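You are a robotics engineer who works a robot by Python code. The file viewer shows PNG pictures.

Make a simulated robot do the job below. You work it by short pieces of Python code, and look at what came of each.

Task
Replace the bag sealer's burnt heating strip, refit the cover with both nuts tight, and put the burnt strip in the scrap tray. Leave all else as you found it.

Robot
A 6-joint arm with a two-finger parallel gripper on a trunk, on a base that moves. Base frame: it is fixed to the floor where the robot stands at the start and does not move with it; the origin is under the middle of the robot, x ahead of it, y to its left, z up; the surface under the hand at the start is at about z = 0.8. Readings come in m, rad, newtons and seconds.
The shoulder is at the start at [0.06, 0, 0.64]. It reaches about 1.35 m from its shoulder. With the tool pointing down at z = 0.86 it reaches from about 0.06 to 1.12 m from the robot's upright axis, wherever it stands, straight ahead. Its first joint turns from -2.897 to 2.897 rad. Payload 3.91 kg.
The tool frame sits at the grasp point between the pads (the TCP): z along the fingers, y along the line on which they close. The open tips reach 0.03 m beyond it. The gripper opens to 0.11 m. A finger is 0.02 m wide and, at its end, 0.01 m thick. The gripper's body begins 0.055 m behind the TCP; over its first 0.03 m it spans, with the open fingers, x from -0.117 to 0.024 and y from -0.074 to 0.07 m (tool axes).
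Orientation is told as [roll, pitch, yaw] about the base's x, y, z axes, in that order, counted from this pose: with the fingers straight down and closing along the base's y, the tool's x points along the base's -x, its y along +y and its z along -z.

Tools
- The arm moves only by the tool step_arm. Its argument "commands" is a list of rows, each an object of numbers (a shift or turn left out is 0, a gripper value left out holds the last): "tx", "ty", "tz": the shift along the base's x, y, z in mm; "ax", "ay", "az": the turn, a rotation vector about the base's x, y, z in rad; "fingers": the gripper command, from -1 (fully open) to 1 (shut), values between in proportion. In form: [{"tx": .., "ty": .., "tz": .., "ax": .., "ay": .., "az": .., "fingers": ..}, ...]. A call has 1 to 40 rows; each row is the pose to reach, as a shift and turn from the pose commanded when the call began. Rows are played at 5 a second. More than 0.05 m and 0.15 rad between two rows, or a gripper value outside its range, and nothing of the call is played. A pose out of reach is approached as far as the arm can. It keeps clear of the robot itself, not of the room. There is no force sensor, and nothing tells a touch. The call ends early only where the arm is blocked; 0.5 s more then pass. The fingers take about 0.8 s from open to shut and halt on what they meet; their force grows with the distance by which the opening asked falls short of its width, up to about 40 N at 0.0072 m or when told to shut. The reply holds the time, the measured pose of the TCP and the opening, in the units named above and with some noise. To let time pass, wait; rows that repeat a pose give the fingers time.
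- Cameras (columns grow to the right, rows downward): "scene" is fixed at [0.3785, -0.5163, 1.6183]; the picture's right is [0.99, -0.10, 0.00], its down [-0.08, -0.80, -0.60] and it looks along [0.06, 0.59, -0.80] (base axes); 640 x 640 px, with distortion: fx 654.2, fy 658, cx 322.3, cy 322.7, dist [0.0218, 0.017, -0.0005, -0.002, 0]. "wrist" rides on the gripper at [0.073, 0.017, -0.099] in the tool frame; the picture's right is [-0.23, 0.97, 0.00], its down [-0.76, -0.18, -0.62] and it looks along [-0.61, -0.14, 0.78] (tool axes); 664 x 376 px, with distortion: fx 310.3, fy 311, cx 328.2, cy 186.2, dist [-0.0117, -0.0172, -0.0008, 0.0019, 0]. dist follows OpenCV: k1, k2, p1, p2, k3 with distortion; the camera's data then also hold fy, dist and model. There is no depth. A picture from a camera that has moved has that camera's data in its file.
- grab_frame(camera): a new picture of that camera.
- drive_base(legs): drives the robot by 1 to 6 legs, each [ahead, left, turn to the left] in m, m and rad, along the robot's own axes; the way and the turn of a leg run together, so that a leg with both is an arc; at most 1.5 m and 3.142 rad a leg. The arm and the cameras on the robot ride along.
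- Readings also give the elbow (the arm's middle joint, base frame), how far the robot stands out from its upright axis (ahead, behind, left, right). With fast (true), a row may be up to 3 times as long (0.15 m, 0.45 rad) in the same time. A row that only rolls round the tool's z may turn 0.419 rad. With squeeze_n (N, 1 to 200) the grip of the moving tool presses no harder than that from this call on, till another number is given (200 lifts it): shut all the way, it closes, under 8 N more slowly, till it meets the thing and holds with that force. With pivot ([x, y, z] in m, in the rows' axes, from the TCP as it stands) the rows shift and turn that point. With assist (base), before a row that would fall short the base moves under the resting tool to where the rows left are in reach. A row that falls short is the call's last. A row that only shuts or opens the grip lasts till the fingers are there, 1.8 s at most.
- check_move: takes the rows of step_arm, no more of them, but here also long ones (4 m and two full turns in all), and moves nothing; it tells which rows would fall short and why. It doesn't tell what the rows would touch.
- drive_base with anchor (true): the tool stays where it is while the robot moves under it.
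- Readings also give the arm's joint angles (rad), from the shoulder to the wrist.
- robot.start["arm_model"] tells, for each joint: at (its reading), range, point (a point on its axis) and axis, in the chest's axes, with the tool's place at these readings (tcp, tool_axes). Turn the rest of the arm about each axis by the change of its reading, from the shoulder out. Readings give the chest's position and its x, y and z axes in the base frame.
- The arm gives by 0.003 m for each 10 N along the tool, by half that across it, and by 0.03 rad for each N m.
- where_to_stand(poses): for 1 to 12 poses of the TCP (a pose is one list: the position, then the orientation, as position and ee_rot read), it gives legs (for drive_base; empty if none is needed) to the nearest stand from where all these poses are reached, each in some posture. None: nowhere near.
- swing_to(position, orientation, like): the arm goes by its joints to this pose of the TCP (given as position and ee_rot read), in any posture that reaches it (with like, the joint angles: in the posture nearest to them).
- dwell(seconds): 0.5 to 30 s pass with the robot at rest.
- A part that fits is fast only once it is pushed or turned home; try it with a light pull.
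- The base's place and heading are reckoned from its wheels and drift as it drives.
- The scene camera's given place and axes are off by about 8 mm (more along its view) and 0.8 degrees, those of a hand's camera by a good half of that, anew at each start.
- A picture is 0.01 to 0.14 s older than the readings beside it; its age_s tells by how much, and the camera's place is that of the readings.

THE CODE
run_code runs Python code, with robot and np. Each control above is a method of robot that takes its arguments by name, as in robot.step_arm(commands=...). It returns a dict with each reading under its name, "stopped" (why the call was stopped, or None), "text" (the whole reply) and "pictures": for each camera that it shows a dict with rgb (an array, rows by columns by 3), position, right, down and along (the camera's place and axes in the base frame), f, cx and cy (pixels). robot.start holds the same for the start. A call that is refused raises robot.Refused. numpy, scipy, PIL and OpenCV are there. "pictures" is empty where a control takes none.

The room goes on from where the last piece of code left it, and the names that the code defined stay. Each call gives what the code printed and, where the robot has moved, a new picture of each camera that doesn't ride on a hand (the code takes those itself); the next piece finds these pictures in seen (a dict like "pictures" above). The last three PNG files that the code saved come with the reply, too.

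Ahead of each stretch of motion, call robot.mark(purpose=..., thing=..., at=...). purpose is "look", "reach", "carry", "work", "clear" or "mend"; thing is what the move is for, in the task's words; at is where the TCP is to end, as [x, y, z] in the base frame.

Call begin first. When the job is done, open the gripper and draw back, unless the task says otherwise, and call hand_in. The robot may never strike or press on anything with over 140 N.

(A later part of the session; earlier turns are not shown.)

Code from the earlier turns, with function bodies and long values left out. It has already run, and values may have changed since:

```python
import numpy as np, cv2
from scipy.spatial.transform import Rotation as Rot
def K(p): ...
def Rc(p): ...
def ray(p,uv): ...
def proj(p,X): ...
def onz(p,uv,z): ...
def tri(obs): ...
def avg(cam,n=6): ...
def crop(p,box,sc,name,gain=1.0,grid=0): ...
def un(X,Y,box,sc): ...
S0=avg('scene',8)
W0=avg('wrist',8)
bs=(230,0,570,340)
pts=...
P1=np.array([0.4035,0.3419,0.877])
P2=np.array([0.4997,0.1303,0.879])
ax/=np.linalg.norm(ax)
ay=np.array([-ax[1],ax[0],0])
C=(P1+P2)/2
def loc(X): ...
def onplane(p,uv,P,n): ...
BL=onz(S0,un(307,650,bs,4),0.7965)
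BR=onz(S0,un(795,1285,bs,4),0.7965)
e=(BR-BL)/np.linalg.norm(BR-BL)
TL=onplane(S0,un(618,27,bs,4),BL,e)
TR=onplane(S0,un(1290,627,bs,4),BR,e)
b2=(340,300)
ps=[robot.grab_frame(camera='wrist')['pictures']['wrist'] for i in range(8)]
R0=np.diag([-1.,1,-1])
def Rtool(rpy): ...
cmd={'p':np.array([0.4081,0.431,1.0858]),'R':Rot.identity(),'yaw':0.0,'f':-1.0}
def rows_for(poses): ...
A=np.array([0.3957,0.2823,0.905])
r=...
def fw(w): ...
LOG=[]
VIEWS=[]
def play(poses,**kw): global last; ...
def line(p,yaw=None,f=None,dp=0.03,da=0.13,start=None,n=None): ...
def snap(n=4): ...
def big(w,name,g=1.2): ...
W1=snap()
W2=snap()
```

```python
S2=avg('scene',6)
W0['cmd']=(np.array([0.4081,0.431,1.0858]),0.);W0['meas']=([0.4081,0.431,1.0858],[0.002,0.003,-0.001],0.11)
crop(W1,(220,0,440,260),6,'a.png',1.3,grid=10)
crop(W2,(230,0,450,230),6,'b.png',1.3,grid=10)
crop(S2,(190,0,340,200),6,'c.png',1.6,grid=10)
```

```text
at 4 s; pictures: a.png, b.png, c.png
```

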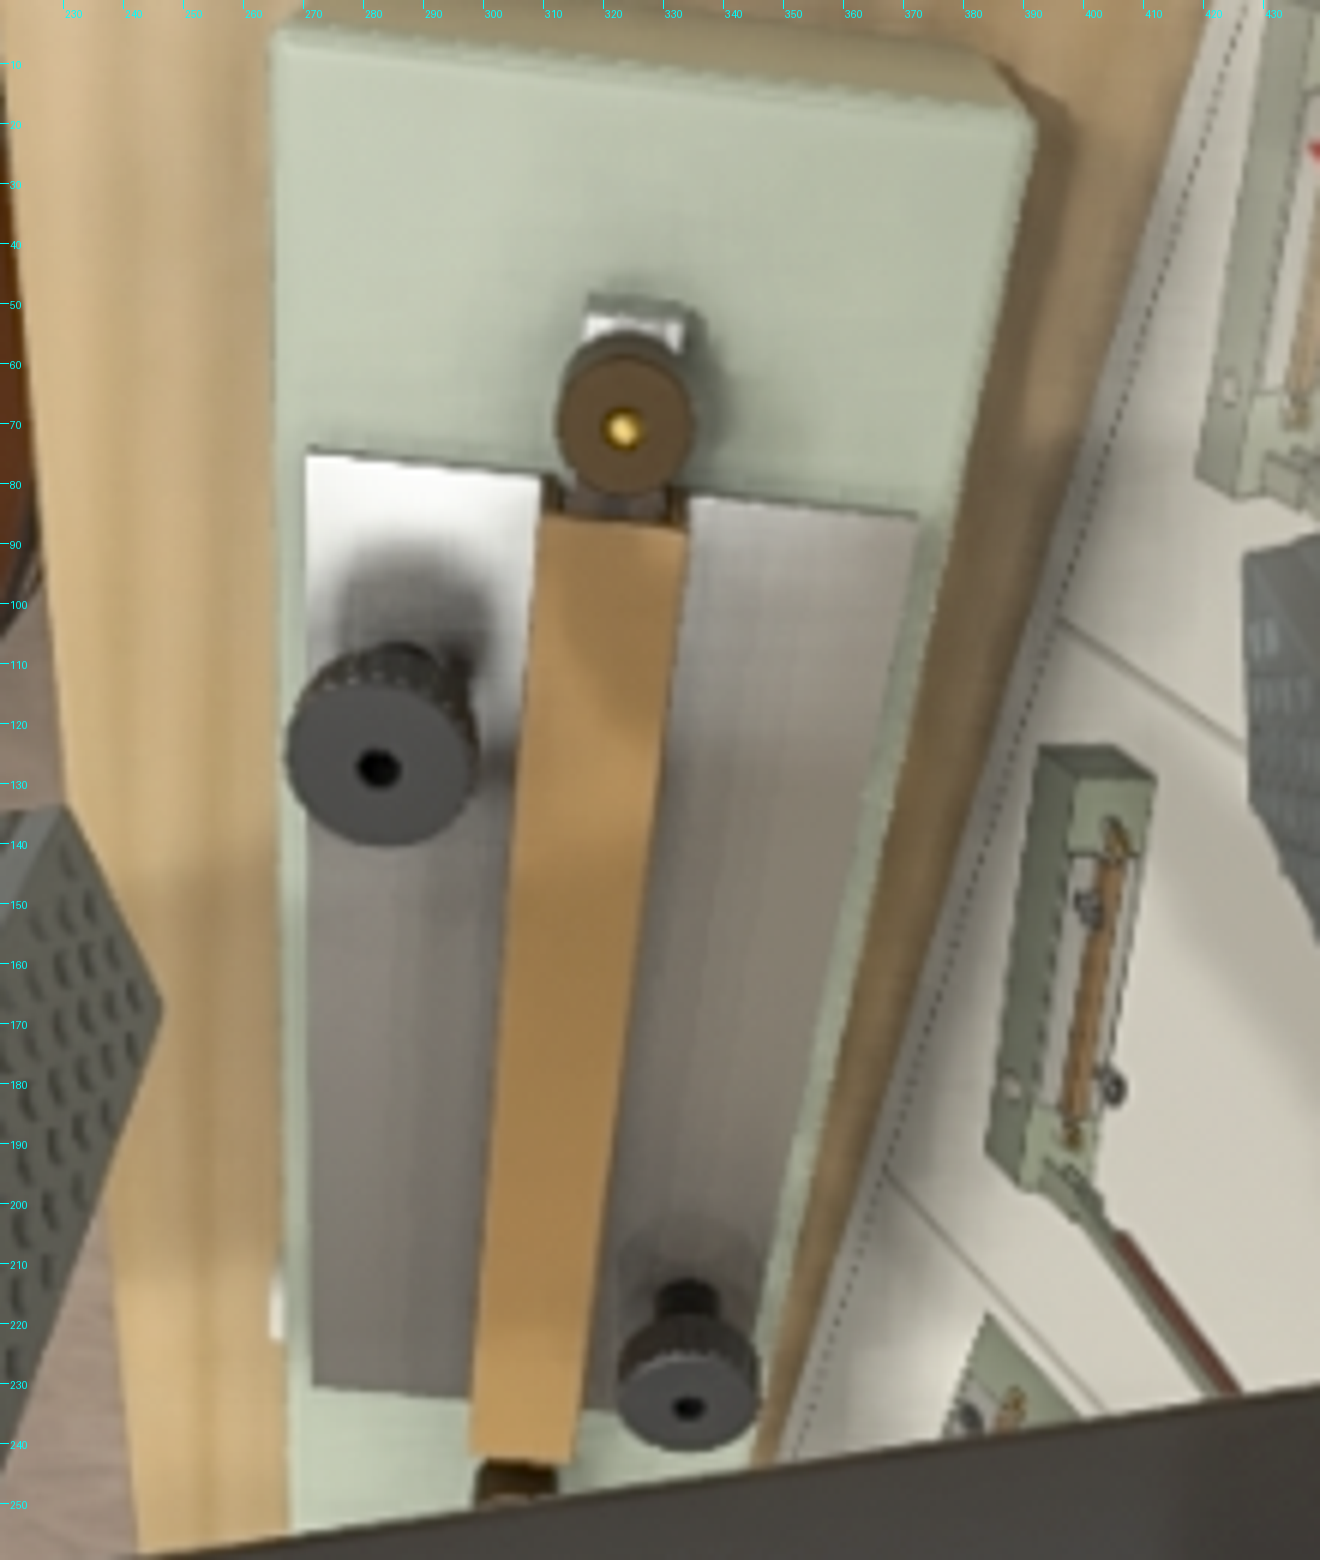

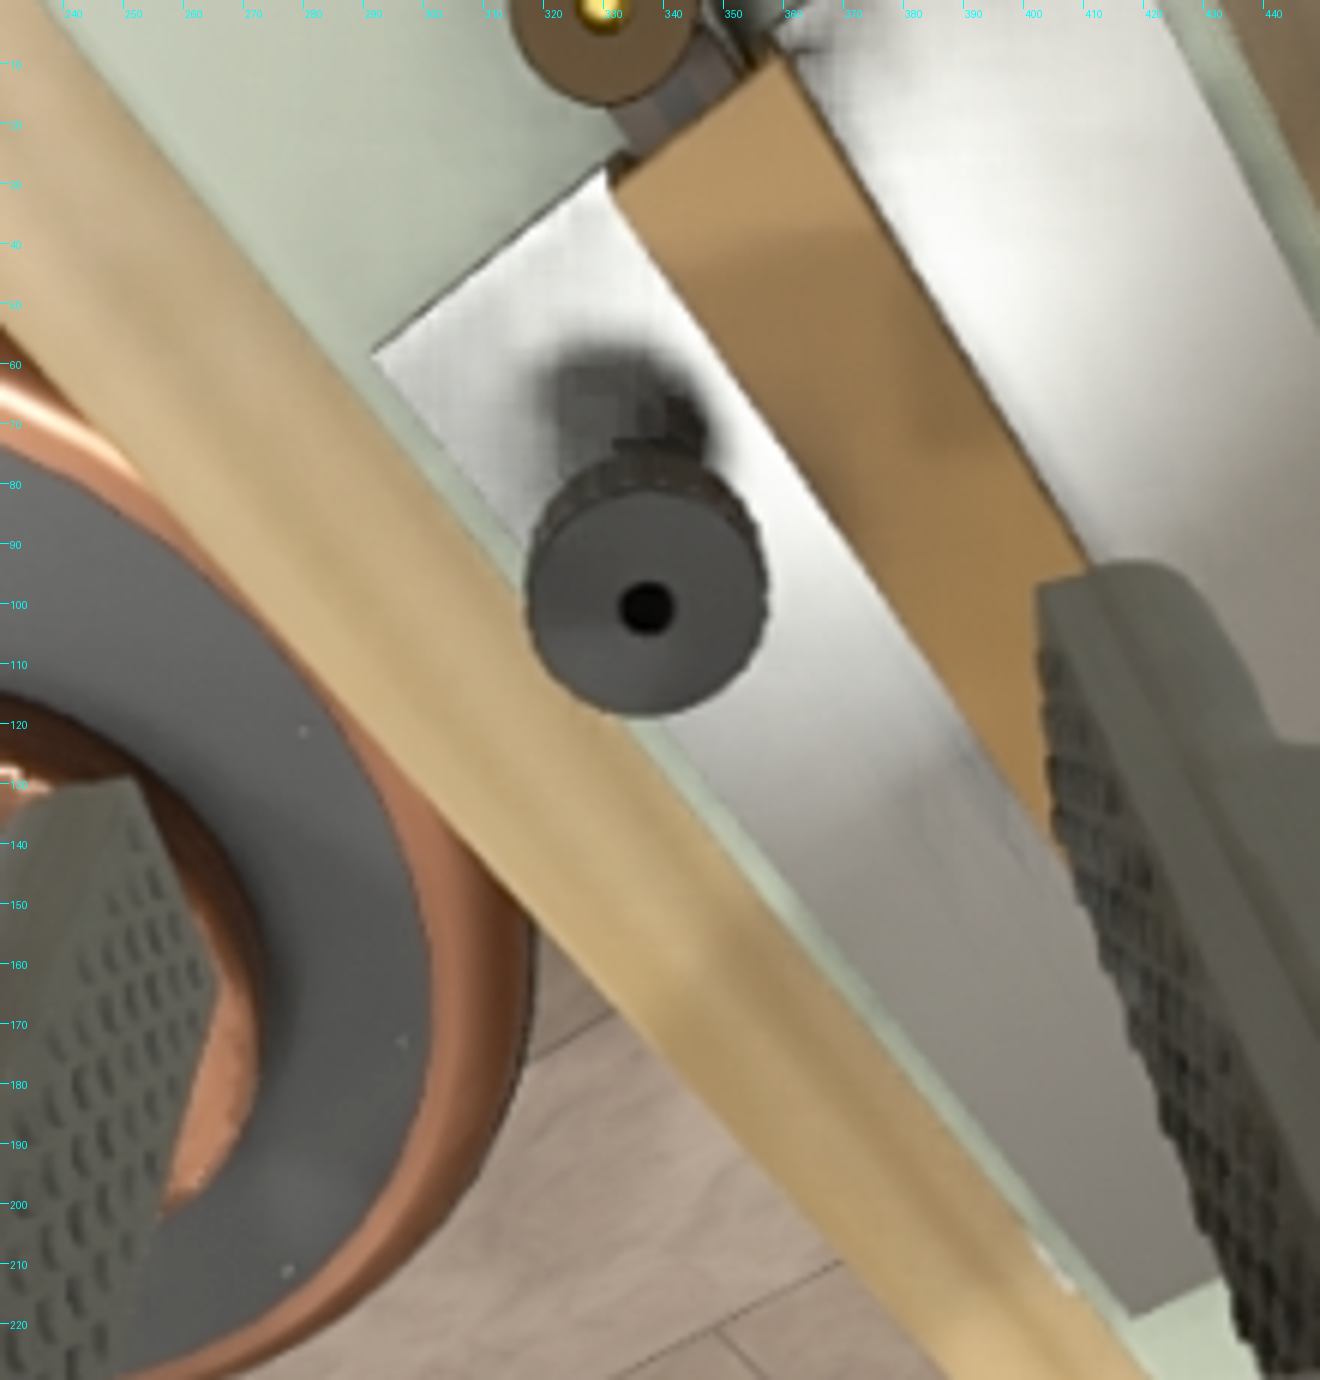

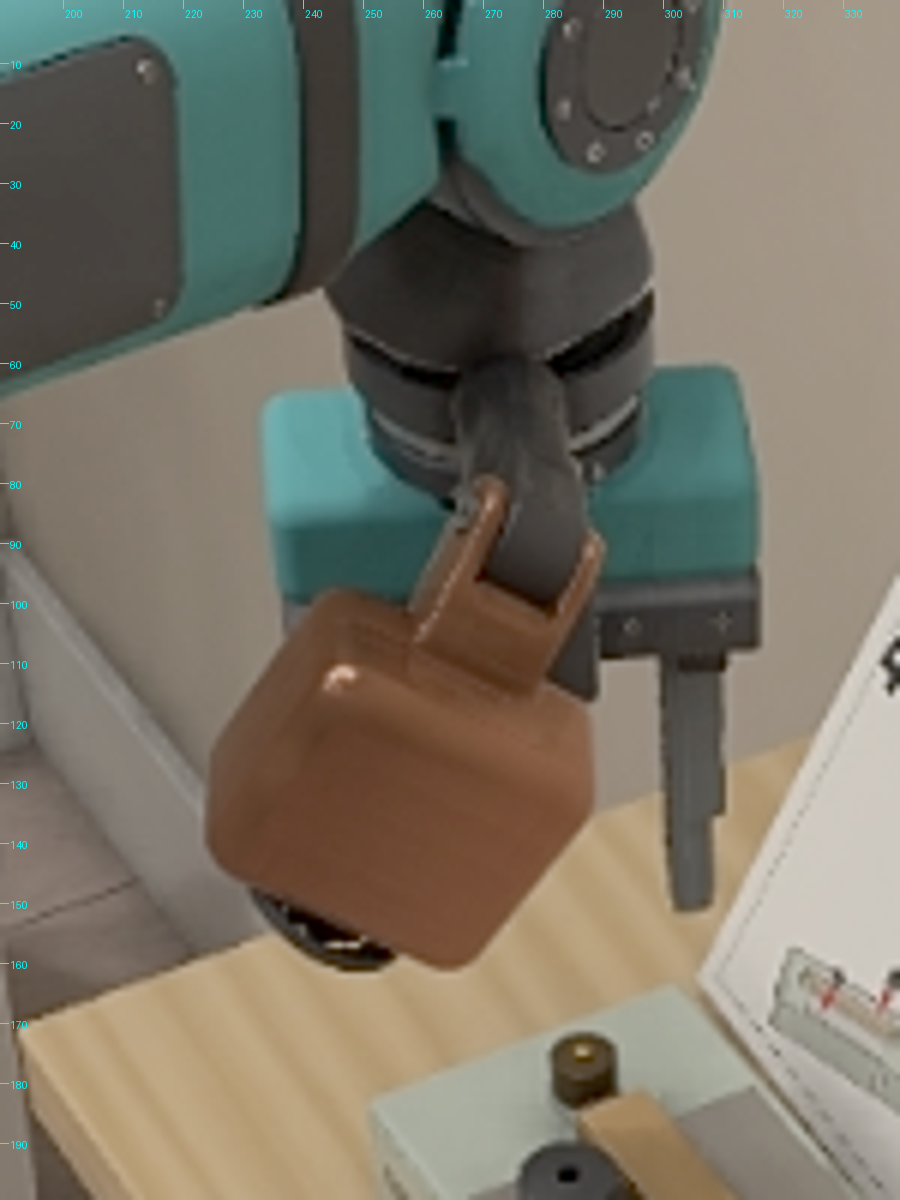

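```python
from scipy.optimize import least_squares
for w in (W0,W1,W2):
    Rt=Rtool(w['meas'][1]); print(Rt.T@(w['position']-w['meas'][0]), Rot.from_matrix(Rt.T@Rc(w)).as_rotvec())
Rm=Rot.from_matrix([Rtool(w['meas'][1]).T@Rc(w) for w in (W0,W1,W2)]).mean().as_matrix()
tm=np.array([0.073,0.0167,-0.0995])
def toolpose(w):
    Rt=Rc(w)@Rm.T; return w['position']-Rt@tm,Rt
for w in (W0,W1,W2):
    p,Rt=toolpose(w);print(p-w['cmd'][0],Rot.from_matrix(Rt@R0).as_euler('xyz'))
OBS=[];FOBS=[]
def add(v,box,sc,d):
    for k,a in d.items(): OBS.append((v,k,np.array(un(*a,box,sc))))
def addf(v,box,sc,wid,d):
    for k,a in d.items(): FOBS.append((v,k,wid,np.array(un(*a,box,sc))))
V={'W0':W0,'W1':W1,'W2':W2,'S':S0}
add('W0',(40,0),5,dict(nutA=(662,335),nutB=(563,891),pin1=(982,283),pin2=(352,890),C1=(771,104),C2=(1118,473),C3=(261,685),R1=(893,281),R2=(978,366),R3=(364,820),R4=(440,872),G1=(1167,590)))
add('W1',(220,0),6,dict(nutA=(379,768),nutB=(689,1408),pin1=(623,428),C1=(306,455),C2=(917,518),C3=(314,1386),R1=(540,516),R2=(686,531),R3=(469,1453),R4=(572,1464),G1=(1060,620)))
add('W2',(230,0),6,dict(nutA=(647,608),C1=(372,357),C3=(1134,1320),R1=(611,192),R2=(779,56),pin1=(603,5)))
add('S',(240,150),7,dict(nutA=(313,320),nutB=(841,572),pin1=(329,179),pin2=(842,799),C1=(197,346),C2=(528,217),C3=(628,900),R1=(326,251),R2=(405,222),R3=(763,793),R4=(841,757),G1=(730,402)))
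addf('W0',(130,60),3,0.11,{(1,-1):(231,239),(-1,-1):(281,337),(1,1):(987,78),(-1,1):(982,205)})
addf('W1',(220,0),6,0.085,{(1,-1):(66,803),(-1,-1):(163,1005),(1,1):(1243,553),(-1,1):(1250,800)})
addf('W2',(230,0),6,0.065,{(1,-1):(135,775),(-1,-1):(222,985),(1,1):(1037,585)})
def mkcam(base,pos,R):
    c=dict(base);c['position']=pos;c['right'],c['down'],c['along']=R[:,0],R[:,1],R[:,2];return c
CAL={'m':np.zeros(6),'s':np.zeros(6)}
def wcam(w,m=None,dv=np.zeros(6)):
    m=CAL['m'] if m is None else m
    p,Rt=toolpose(w);p=p+dv[:3];Rt=Rot.from_rotvec(dv[3:]).as_matrix()@Rt
    return mkcam(w,p+Rt@(tm+m[:3]),Rt@Rot.from_rotvec(m[3:]).as_matrix()@Rm)
def tcam(m=None):
    m=CAL['m'] if m is None else m
    return mkcam(W0,tm+m[:3],Rot.from_rotvec(m[3:]).as_matrix()@Rm)
def scam(s,m=None):
    m=CAL['s'] if m is None else m
    return mkcam(s,s['position']+m[:3],Rot.from_rotvec(m[3:]).as_matrix()@Rc(s))
PT={}
def BA(sp=0.0004,sr=0.0012,verbose=True,extra=None):
    names=sorted({k for v,k,a in OBS if sum(1 for o in OBS if o[1]==k)>=2}); vs=[v for v in V if v[0]=='W']
    for k in names:
        if k not in PT: PT[k]=tri([((wcam(V[v]) if v[0]=='W' else scam(V[v])),a) for v,kk,a in OBS if kk==k])[0]
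    x0=np.concatenate([CAL['m'],CAL['s'],[0.009,0.03,0.],np.zeros(6*len(vs))]+[PT[k] for k in names])
    def res(x,show=False):
        m,s_,fg=x[:6],x[6:12],x[12:15];dv=x[15:15+6*len(vs)].reshape(-1,6);X=dict(zip(names,x[15+6*len(vs):].reshape(-1,3)))
        out=[m[:3]/.004,m[3:]/.008,s_[:3]/.008,s_[3:]/.014,[(fg[0]-.009)/.002,(fg[1]-.03)/.0007,fg[2]/.001],(dv/np.array([sp]*3+[sr]*3)).ravel()]
        for v in V:
            ob=[(k,a) for vv,k,a in OBS if vv==v and k in X]
            if not ob: continue
            c=wcam(V[v],m,dv[vs.index(v)]) if v[0]=='W' else scam(V[v],s_)
            e=proj(c,[X[k] for k,a in ob])-np.array([a for k,a in ob]); out.append(e.ravel()/.35)
            if show: print(v,'rms',np.sqrt((e**2).mean()).round(2),{k:tuple(q.round(1)) for (k,a),q in zip(ob,e) if abs(q).max()>.7})
        e=proj(tcam(m),[[k[0]*fg[0],k[1]*(wid/2+fg[2]),fg[1]] for v,k,wid,a in FOBS])-np.array([o[3] for o in FOBS]);out.append(e.ravel()/.8)
        if show: print('fing',e.round(1).tolist())
        if extra: out.append(extra(X))
        return np.concatenate([np.ravel(o) for o in out])
    r=least_squares(res,x0,x_scale=0.001,loss='soft_l1',f_scale=2);x=r.x
    CAL['m'],CAL['s'],CAL['fg']=x[:6],x[6:12],x[12:15];CAL['dv']=dict(zip(vs,x[15:15+6*len(vs)].reshape(-1,6)))
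    PT.update(zip(names,x[15+6*len(vs):].reshape(-1,3)))
    sd=np.sqrt(np.diag(np.linalg.inv(r.jac.T@r.jac)))
    if verbose:
        res(x,True);print('m',x[:6].round(4),sd[:6].round(4));print('s',x[6:12].round(4),'fg',x[12:15].round(4))
        print({k:v.round(4).tolist() for k,v in CAL['dv'].items()})
        for k,q in zip(names,sd[15+6*len(vs):].reshape(-1,3)): print(k,PT[k].round(4),q.round(4),loc(PT[k]))
BA()
```

```text
[ 0.07381793  0.01662722 -0.10034594] [-0.4807977  -0.60398007  1.7218233 ]
[ 0.07260273  0.0160467  -0.09907849] [-0.4777166  -0.60183332  1.72183679]
[ 0.07260105  0.0170662  -0.10058754] [-0.4759913  -0.60250498  1.7222628 ]
[-5.71037828e-04 -8.10858979e-06  1.01592081e-03] [ 0.00264126  0.0005525  -0.00097306]
[-0.00230535 -0.00094616  0.00171157] [ 0.00227114  0.00482084 -0.79861866]
[-0.00135414 -0.00092759  0.00298477] [ 0.00308819  0.00362723 -1.55240644]
W0 rms 0.2 {}
W1 rms 0.21 {}
W2 rms 0.21 {}
S rms 0.2 {}
fing [[-1.3, -0.5], [-0.1, 0.1], [-0.0, -0.1], [0.3, -0.8], [0.4, -0.1], [0.4, 0.4], [-0.0, 0.4], [0.1, -0.1], [-0.0, 0.1], [0.2, -0.1], [-0.6, 0.2]]
m [-0.0074 -0.0013  0.0075  0.006  -0.0002 -0.0031] [0.0008 0.0005 0.0011 0.0024 0.0036 0.0027]
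s [ 0.0025  0.0043  0.0006 -0.0008 -0.0036  0.009 ] fg [0.0095 0.0298 0.0001]
{'W0': [-0.0002, 0.0002, -0.0, -0.0, 0.0004, -0.0005], 'W1': [0.0008, -0.0001, 0.0003, -0.0003, -0.0012, -0.0001], 'W2': [-0.0004, -0.0001, -0.0002, 0.0004, 0.0006, 0.0006]}
C1 [0.3698 0.31   0.8603] [0.0005 0.0007 0.0023] [-0.1011 -0.0439  0.8603]
C2 [0.4521 0.3486 0.8598] [0.0007 0.0007 0.0024] [-0.1022  0.0471  0.8598]
C3 [0.4544 0.1298 0.8595] [0.0008 0.0017 0.0023] [ 0.0979 -0.0414  0.8595]
G1 [0.5023 0.3342 0.8082] [0.0009 0.0009 0.0028] [-0.0683  0.0867  0.8082]
R1 [0.4018 0.3247 0.8744] [0.0005 0.0007 0.0023] [-0.1013 -0.0087  0.8744]
R2 [0.4209 0.3336 0.8736] [0.0005 0.0007 0.0023] [-0.1014  0.0124  0.8736]
R3 [0.4861 0.1448 0.8745] [0.0009 0.0017 0.0023] [ 0.0974 -0.0064  0.8745]
R4 [0.5047 0.1536 0.8747] [0.0009 0.0017 0.0023] [0.0971 0.0142 0.8747]
nutA [0.3977 0.2847 0.8893] [0.0005 0.0009 0.0021] [-0.0666 -0.0289  0.8893]
nutB [0.5083 0.1939 0.8897] [0.0009 0.0014 0.0023] [0.0619 0.0341 0.8897]
pin1 [0.4046 0.3428 0.8804] [0.0005 0.0006 0.0023] [-0.1166  0.0013  0.8804]
pin2 [0.5011 0.1351 0.8815] [0.001  0.0017 0.0023] [0.1124 0.0033 0.8815]
at 4 s; pictures: none, as the robot has not moved
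```

```python
off=np.array([-0.0016,-0.0007,0.0021]);cmd['p']=cmd['p']+off
for w in (W0,W1,W2): w['cmd']=(w['cmd'][0]+off,w['cmd'][1])
play(line([0.3977,0.2847,0.94],-2.2,fw(0.046)))
W3=snap();V['W3']=W3
crop(W3,(220,0,480,240),5,'a.png',1.3,grid=10)
p,Rt=toolpose(W3);print(p-W3['cmd'][0],Rot.from_matrix(Rt@R0).as_euler('xyz'))
c=wcam(W3)
for k in PT: print(k,((proj(c,PT[k])[0]-[220,0]+.5)*5-.5).round())
S3=avg('scene',4);crop(S3,(170,20,420,270),5,'c.png',1.5,grid=10)
```

```text
t 5.9 stop None cmd [0.3977 0.2847 0.94  ] -2.2 meas [0.3975, 0.2847, 0.94] [0.0, 0.002, -2.198] w 0.046 q [-0.702, -0.253, 0.0, 2.051, -0.002, 1.34, 2.899]
[ 1.20696182e-03  1.17238624e-05 -3.41341841e-04] [ 2.33668322e-04  5.13087617e-04 -2.19958142e+00]
C1 [220. 498.]
C2 [ 395. -510.]
C3 [1656.  879.]
G1 [ 864. -804.]
R1 [254. 219.]
R2 [296. -29.]
R3 [1924.  726.]
R4 [2064.  575.]
nutA [540. 573.]
nutB [2076.  353.]
pin1 [90. 66.]
pin2 [2126.  723.]
at 6 s; pictures: scene, a.png, c.png
```

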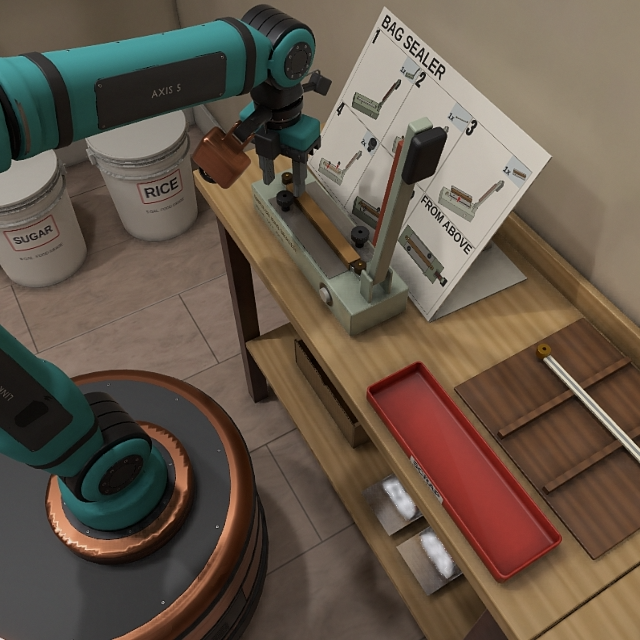

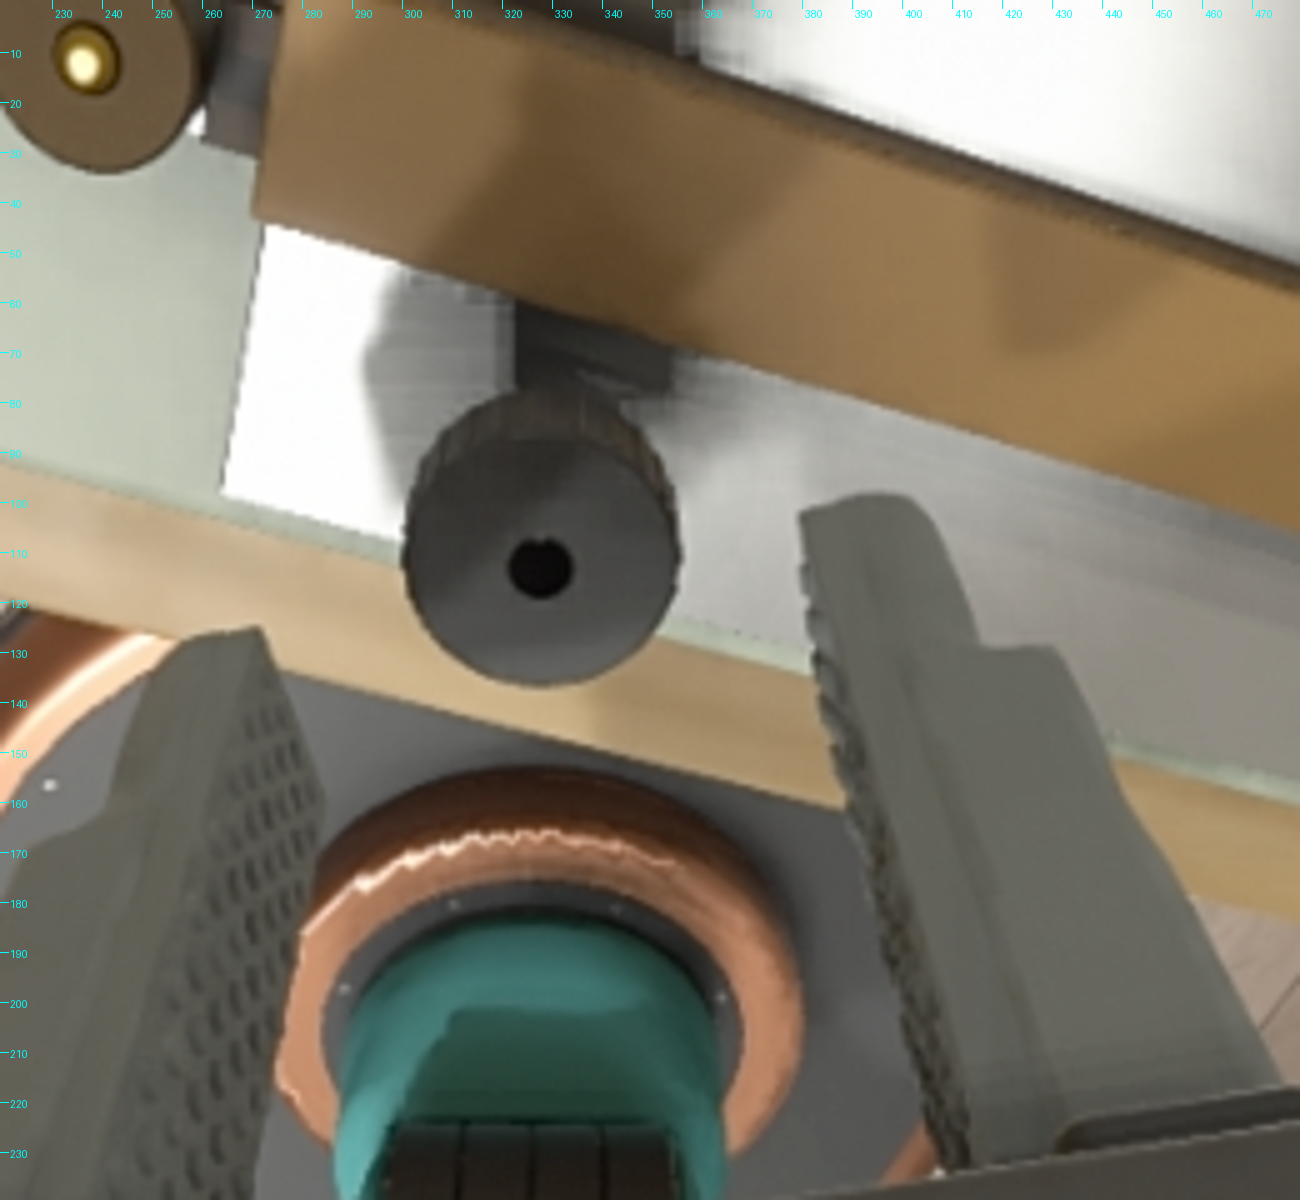

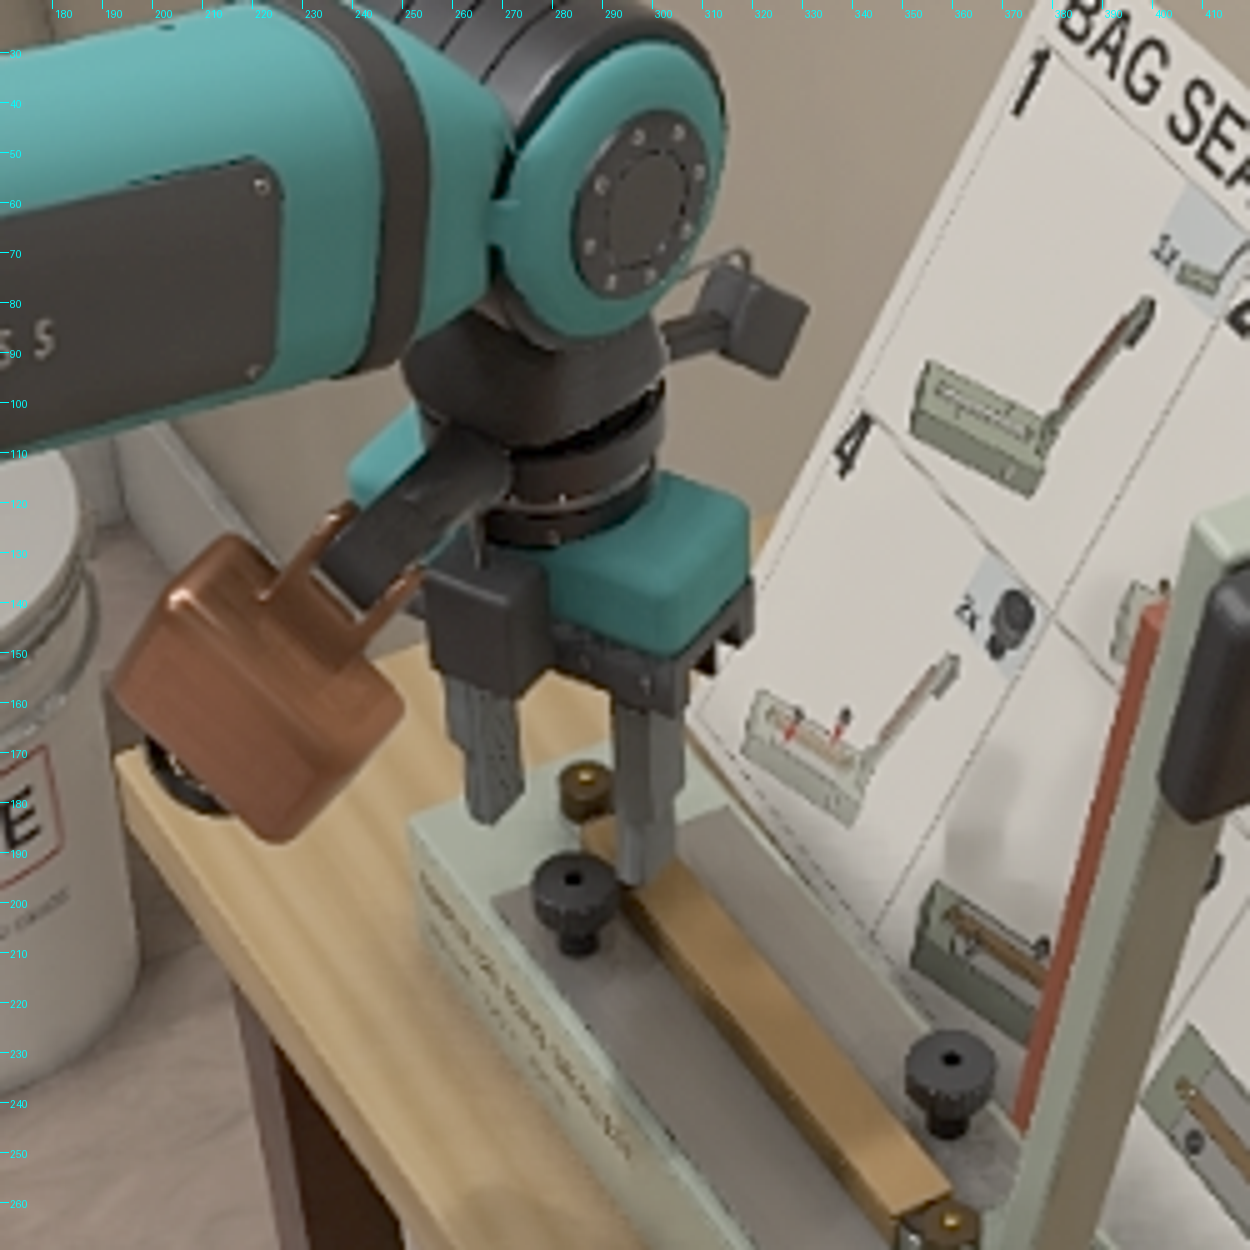

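```python
add('W3',(220,0),5,dict(nutA=(541,568),pin1=(86,61),C1=(220,493),R1=(252,216)))
addf('W3',(220,0),5,0.046,{(1,-1):(260,626),(-1,-1):(327,800),(1,1):(799,513)})
BA()
def intool(S,w):
    p,Rt=toolpose(w);c=scam(S);return mkcam(S,Rt.T@(c['position']-p),Rt.T@Rc(c))
c2,c3=intool(S2,W2),intool(S3,W3)
for k,a,b in [('hl',(340,677),(180,597)),('left',(207,810),(112,690)),('bot',(450,968),(275,843)),('right',(595,790),(403,707)),('top',(345,590),(232,535))]:
    X,e=tri([(c2,un(*a,(190,0),6)),(c3,un(*b,(170,20),5))]);print(k,X.round(3),np.round(e,4),'r',np.hypot(*X[:2]).round(3))
for a in [(808,305),(778,378),(722,265),(740,250)]:
    X=onplane(c3,un(*a,(170,20),5),np.array([0,0.02,0]),np.array([-.23,.97,0]));print('cam',X.round(3))
c=wcam(W3,dv=CAL['dv']['W3']);z=PT['nutA'][2]
e=[onz(c,un(*a,(220,0),5),z) for a in [(402,565),(682,560),(541,687),(541,437)]]
print([np.linalg.norm(q-PT['nutA']).round(4) for q in e])
rr=.0135
for h in(.008,.01,.012,.014):
    th=np.linspace(0,6.28,100);uv=proj(c,PT['nutA']+np.c_[rr*np.cos(th),rr*np.sin(th),-h+0*th]);print(h,(uv[:,1].min()+.5)*5)
```

```text
W0 rms 0.2 {}
W1 rms 0.2 {}
W2 rms 0.24 {}
S rms 0.21 {}
W3 rms 0.08 {}
fing [[-1.4, -0.6], [-0.3, -0.1], [-0.0, -0.1], [0.3, -0.8], [0.2, -0.1], [0.2, 0.3], [0.1, 0.4], [0.2, -0.2], [-0.3, 0.1], [-0.1, -0.1], [-0.4, 0.2], [0.6, -0.2], [0.4, 0.4], [-0.5, -0.0]]
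m [-0.0071 -0.0014  0.0072  0.0054 -0.0013 -0.0039] [0.0006 0.0004 0.001  0.0021 0.0031 0.0025]
s [ 0.0027  0.003   0.0002  0.0006 -0.0049  0.0101] fg [0.0095 0.0298 0.0003]
{'W0': [-0.0001, 0.0003, 0.0, -0.0001, 0.0003, -0.0004], 'W1': [0.0009, -0.0, 0.0002, -0.0001, -0.0012, -0.0001], 'W2': [-0.0004, -0.0001, -0.0003, 0.0006, 0.0005, 0.0007], 'W3': [-0.0002, -0.0002, 0.0001, -0.0001, 0.0001, -0.0001]}
C1 [0.37   0.3101 0.8605] [0.0004 0.0004 0.0015] [-0.1011 -0.0436  0.8605]
C2 [0.4523 0.3488 0.8602] [0.0005 0.0005 0.0017] [-0.1023  0.0473  0.8602]
C3 [0.4548 0.1299 0.8598] [0.0007 0.0012 0.0017] [ 0.098  -0.041   0.8598]
G1 [0.5025 0.3345 0.8088] [0.0007 0.0007 0.002 ] [-0.0685  0.0871  0.8088]
R1 [0.4019 0.3249 0.8749] [0.0003 0.0004 0.0014] [-0.1014 -0.0085  0.8749]
R2 [0.4211 0.3338 0.874 ] [0.0004 0.0004 0.0015] [-0.1016  0.0127  0.874 ]
R3 [0.4865 0.1449 0.8748] [0.0008 0.0012 0.0017] [ 0.0974 -0.006   0.8748]
R4 [0.5051 0.1537 0.8751] [0.0008 0.0013 0.0017] [0.0971 0.0146 0.8751]
nutA [0.398  0.2848 0.8894] [0.0004 0.0005 0.0014] [-0.0666 -0.0286  0.8894]
nutB [0.5086 0.1941 0.89  ] [0.0007 0.0011 0.0017] [0.0619 0.0345 0.89  ]
pin1 [0.4047 0.3431 0.881 ] [0.0003 0.0004 0.0014] [-0.1168  0.0016  0.881 ]
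pin2 [0.5015 0.1353 0.8818] [0.0008 0.0013 0.0017] [0.1125 0.0037 0.8818]
hl [-0.115 -0.044 -0.119] [0.0006 0.0006] r 0.123
left [-0.115 -0.074 -0.083] [0.0058 0.0058] r 0.137
bot [-0.112 -0.027 -0.04 ] [0.0007 0.0007] r 0.115
right [-0.091  0.007 -0.078] [0.0068 0.0068] r 0.091
top [-0.094 -0.042 -0.126] [0. 0.] r 0.102
cam [ 0.077  0.038 -0.126]
cam [ 0.065  0.035 -0.108]
cam [ 0.043  0.03  -0.155]
cam [ 0.05   0.032 -0.156]
[np.float64(0.0138), np.float64(0.014), np.float64(0.0133), np.float64(0.0133)]
0.008 404.7317334245218
0.01 397.46381506400695
0.012 390.3436910028793
0.014 383.3669272573055
at 6 s; pictures: none, as the robot has not moved
```

```python
NA=np.array([0.3977,0.2848,0.9087])
play(line(NA,dp=0.012)+[(NA,-2.2,1.0)])
w=snap();V['W4']=w;crop(w,(220,0,480,240),4,'a.png',1.3,grid=10)
p,Rt=toolpose(w);print(p-w['cmd'][0],Rot.from_matrix(Rt@R0).as_euler('xyz'))
def blob(p,uv,r=10,dark=True):
    g=p['rgb'].astype(float).mean(2);u,v=int(round(uv[0])),int(round(uv[1]))
    sub=g[max(v-r,0):v+r+1,u-r:u+r+1];lo=np.percentile(sub,3);yy,xx=np.mgrid[max(v-r,0):v+r+1,u-r:u+r+1]
    from scipy import ndimage as ni
    hi=np.percentile(sub,70);m=sub<(lo+hi)/2;L,n=ni.label(m);i=np.unravel_index(np.argmin(ni.gaussian_filter(sub,1)+0.3*np.hypot(xx-uv[0],yy-uv[1])),sub.shape)
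    mm=ni.binary_dilation(L==L[i],iterations=1);wt=np.clip((hi-sub)/(hi-lo),0,1)*mm;wt[wt<.2]=0
    return np.array([(wt*xx).sum(),(wt*yy).sum()])/wt.sum(),wt.sum()
c=wcam(w);pr=proj(c,PT['nutA'])[0];b,ar=blob(w,pr,14);print(pr,b,ar,onz(tcam(),b,0.9087-0.8894))
```

```text
t 7.3 stop None cmd [0.3977 0.2848 0.9087] -2.2 meas [0.3969, 0.2854, 0.9094] [0.002, 0.001, -2.195] w 0.0265 q [-0.703, -0.243, 0.0, 2.101, 0.0, 1.283, 2.899]
[ 0.00073371 -0.00164482  0.00052101] [-8.41928160e-05 -2.68432511e-04 -2.19759176e+00]
[325.22752041 143.12818228] [328.32213271 145.90513038] 159.89830508474577 [-0.00017694 -0.00030331  0.0193    ]
at 7 s; pictures: scene, a.png
```

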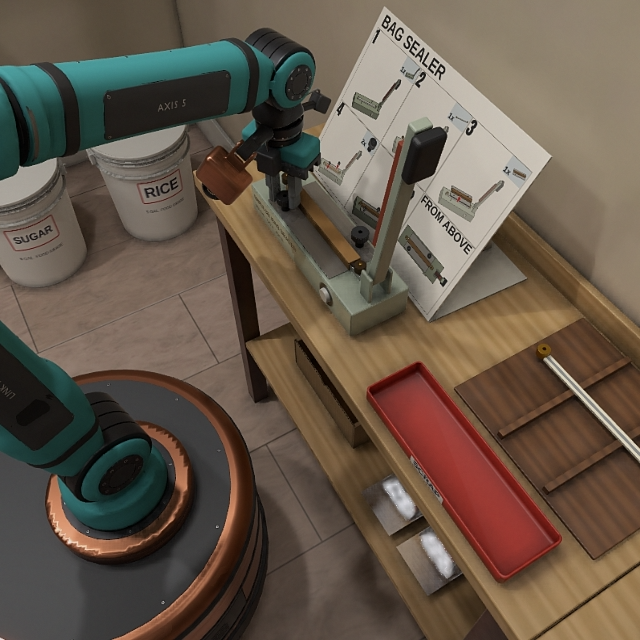

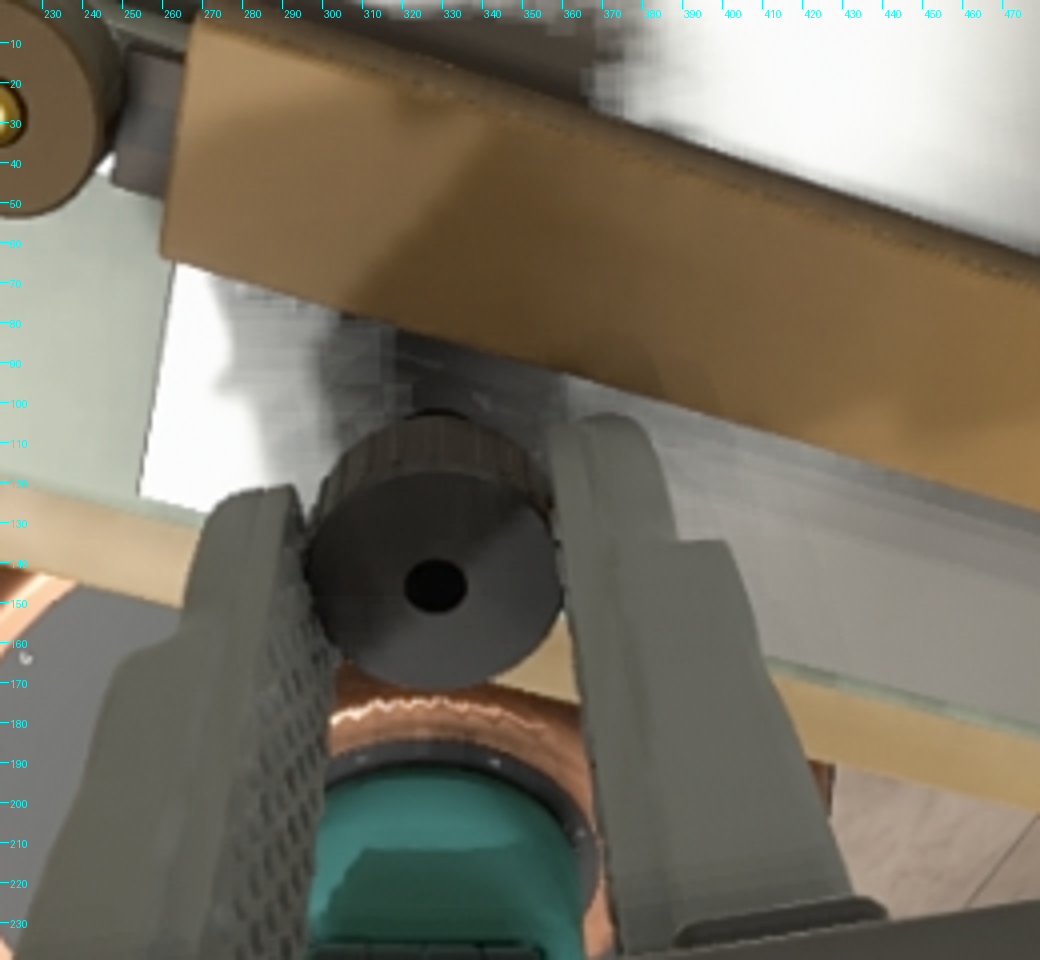

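```python
robot.mark(purpose='work',thing='left cover nut',at=[0.398,0.285,0.910])
def turn(yaw,dz=0,da=0.39):
    return line(cmd['p']+[0,0,dz],yaw,da=da)
try:
    play(turn(0.7,0.0007))
except robot.Refused as e:
    print('refused',e)
w=snap();V['W5']=w;big(w,'a.png',1.4)
p,Rt=toolpose(w);print(p-w['cmd'][0],Rot.from_matrix(Rt@R0).as_euler('xyz'))
b,ar=blob(w,(328,146),14);print(b,ar,onz(tcam(),b,0.0193))
```

```text
t 9.4 stop None cmd [0.3977 0.2848 0.9094] 0.7 meas [0.3986, 0.286, 0.9094] [-0.001, 0.0, 0.7] w 0.0265 q [-0.703, -0.243, 0.0, 2.1, 0.0, 1.281, 0.003]
[ 0.00023691  0.00105311 -0.00033918] [2.32491525e-04 4.83745020e-04 6.97167723e-01]
[328.68432707 146.04527188] 154.34177215189874 [-0.00027621 -0.00017075  0.0193    ]
at 9 s; pictures: scene, a.png
```

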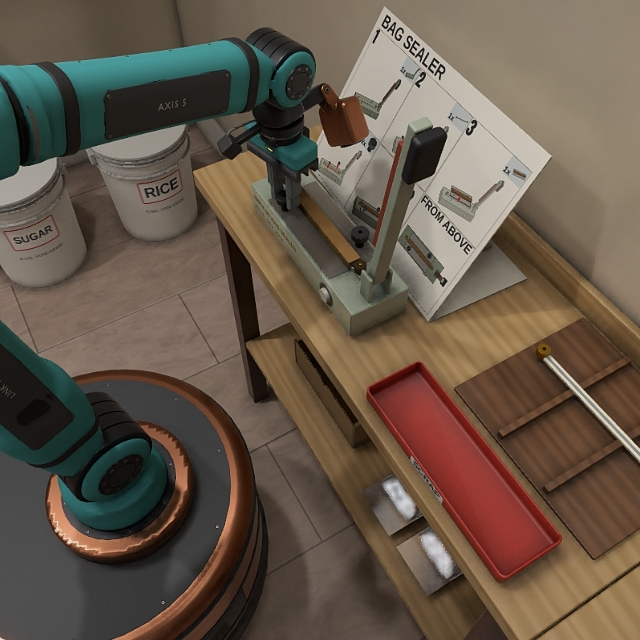

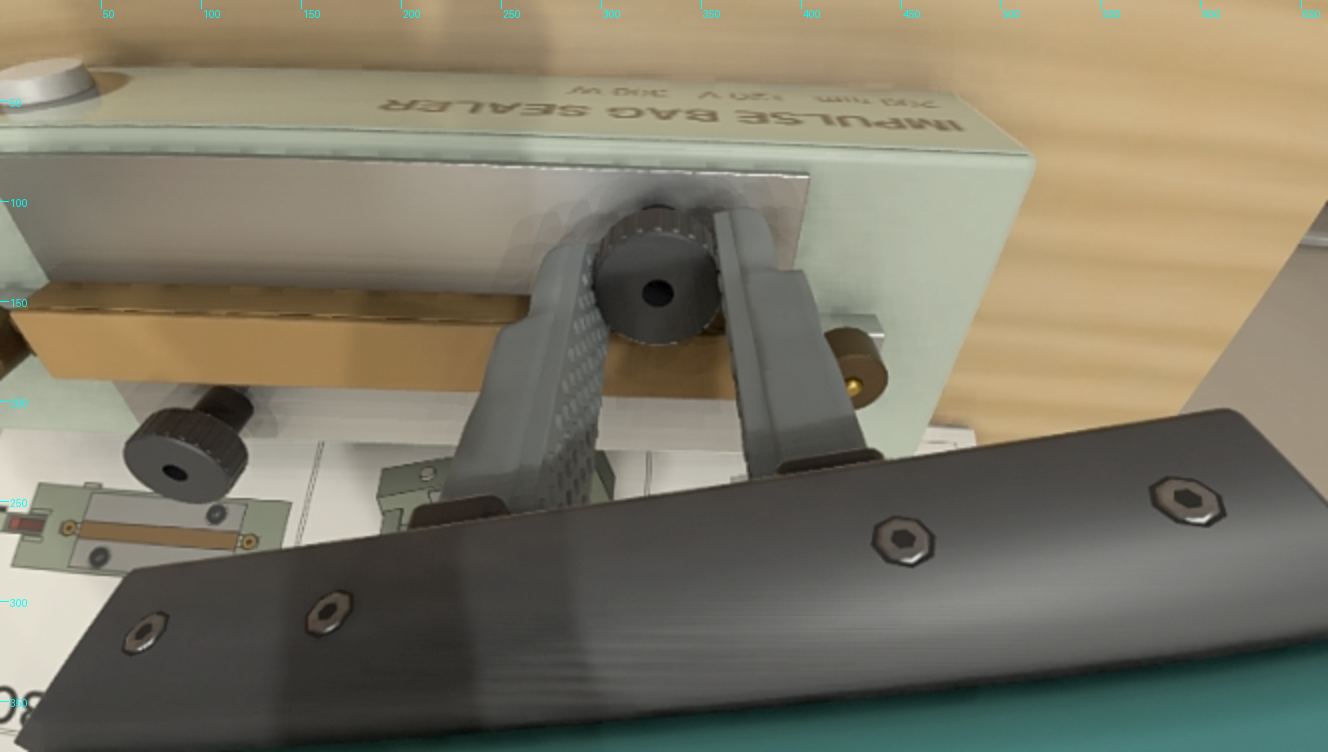

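```python
crop(V['W5'],(0,60,260,260),5,'b.png',1.4,grid=10)
crop(V['W5'],(280,60,540,260),5,'c.png',1.4,grid=10)
play(turn(3.6,0.0007))
w=snap();V['W6']=w;big(w,'a.png',1.4)
p,Rt=toolpose(w);print(p-w['cmd'][0],Rot.from_matrix(Rt@R0).as_euler('xyz'))
b,ar=blob(w,(328,146),14);print(b,ar,onz(tcam(),b,0.0193))
```

```text
t 11.6 stop None cmd [0.3977 0.2848 0.9101] 3.6 meas [0.3974, 0.2863, 0.9098] [0.0, -0.002, -2.679] w 0.0265 q [-0.702, -0.243, 0.0, 2.1, 0.0, 1.285, -2.902]
[ 0.00032229 -0.00032897 -0.00082937] [ 2.70591173e-04 -1.02868196e-03 -2.68001109e+00]
[328.57672264 145.88731905] 159.9074074074074 [-0.00019185 -0.00019771  0.0193    ]
at 12 s; pictures: scene, b.png, c.png, a.png
```

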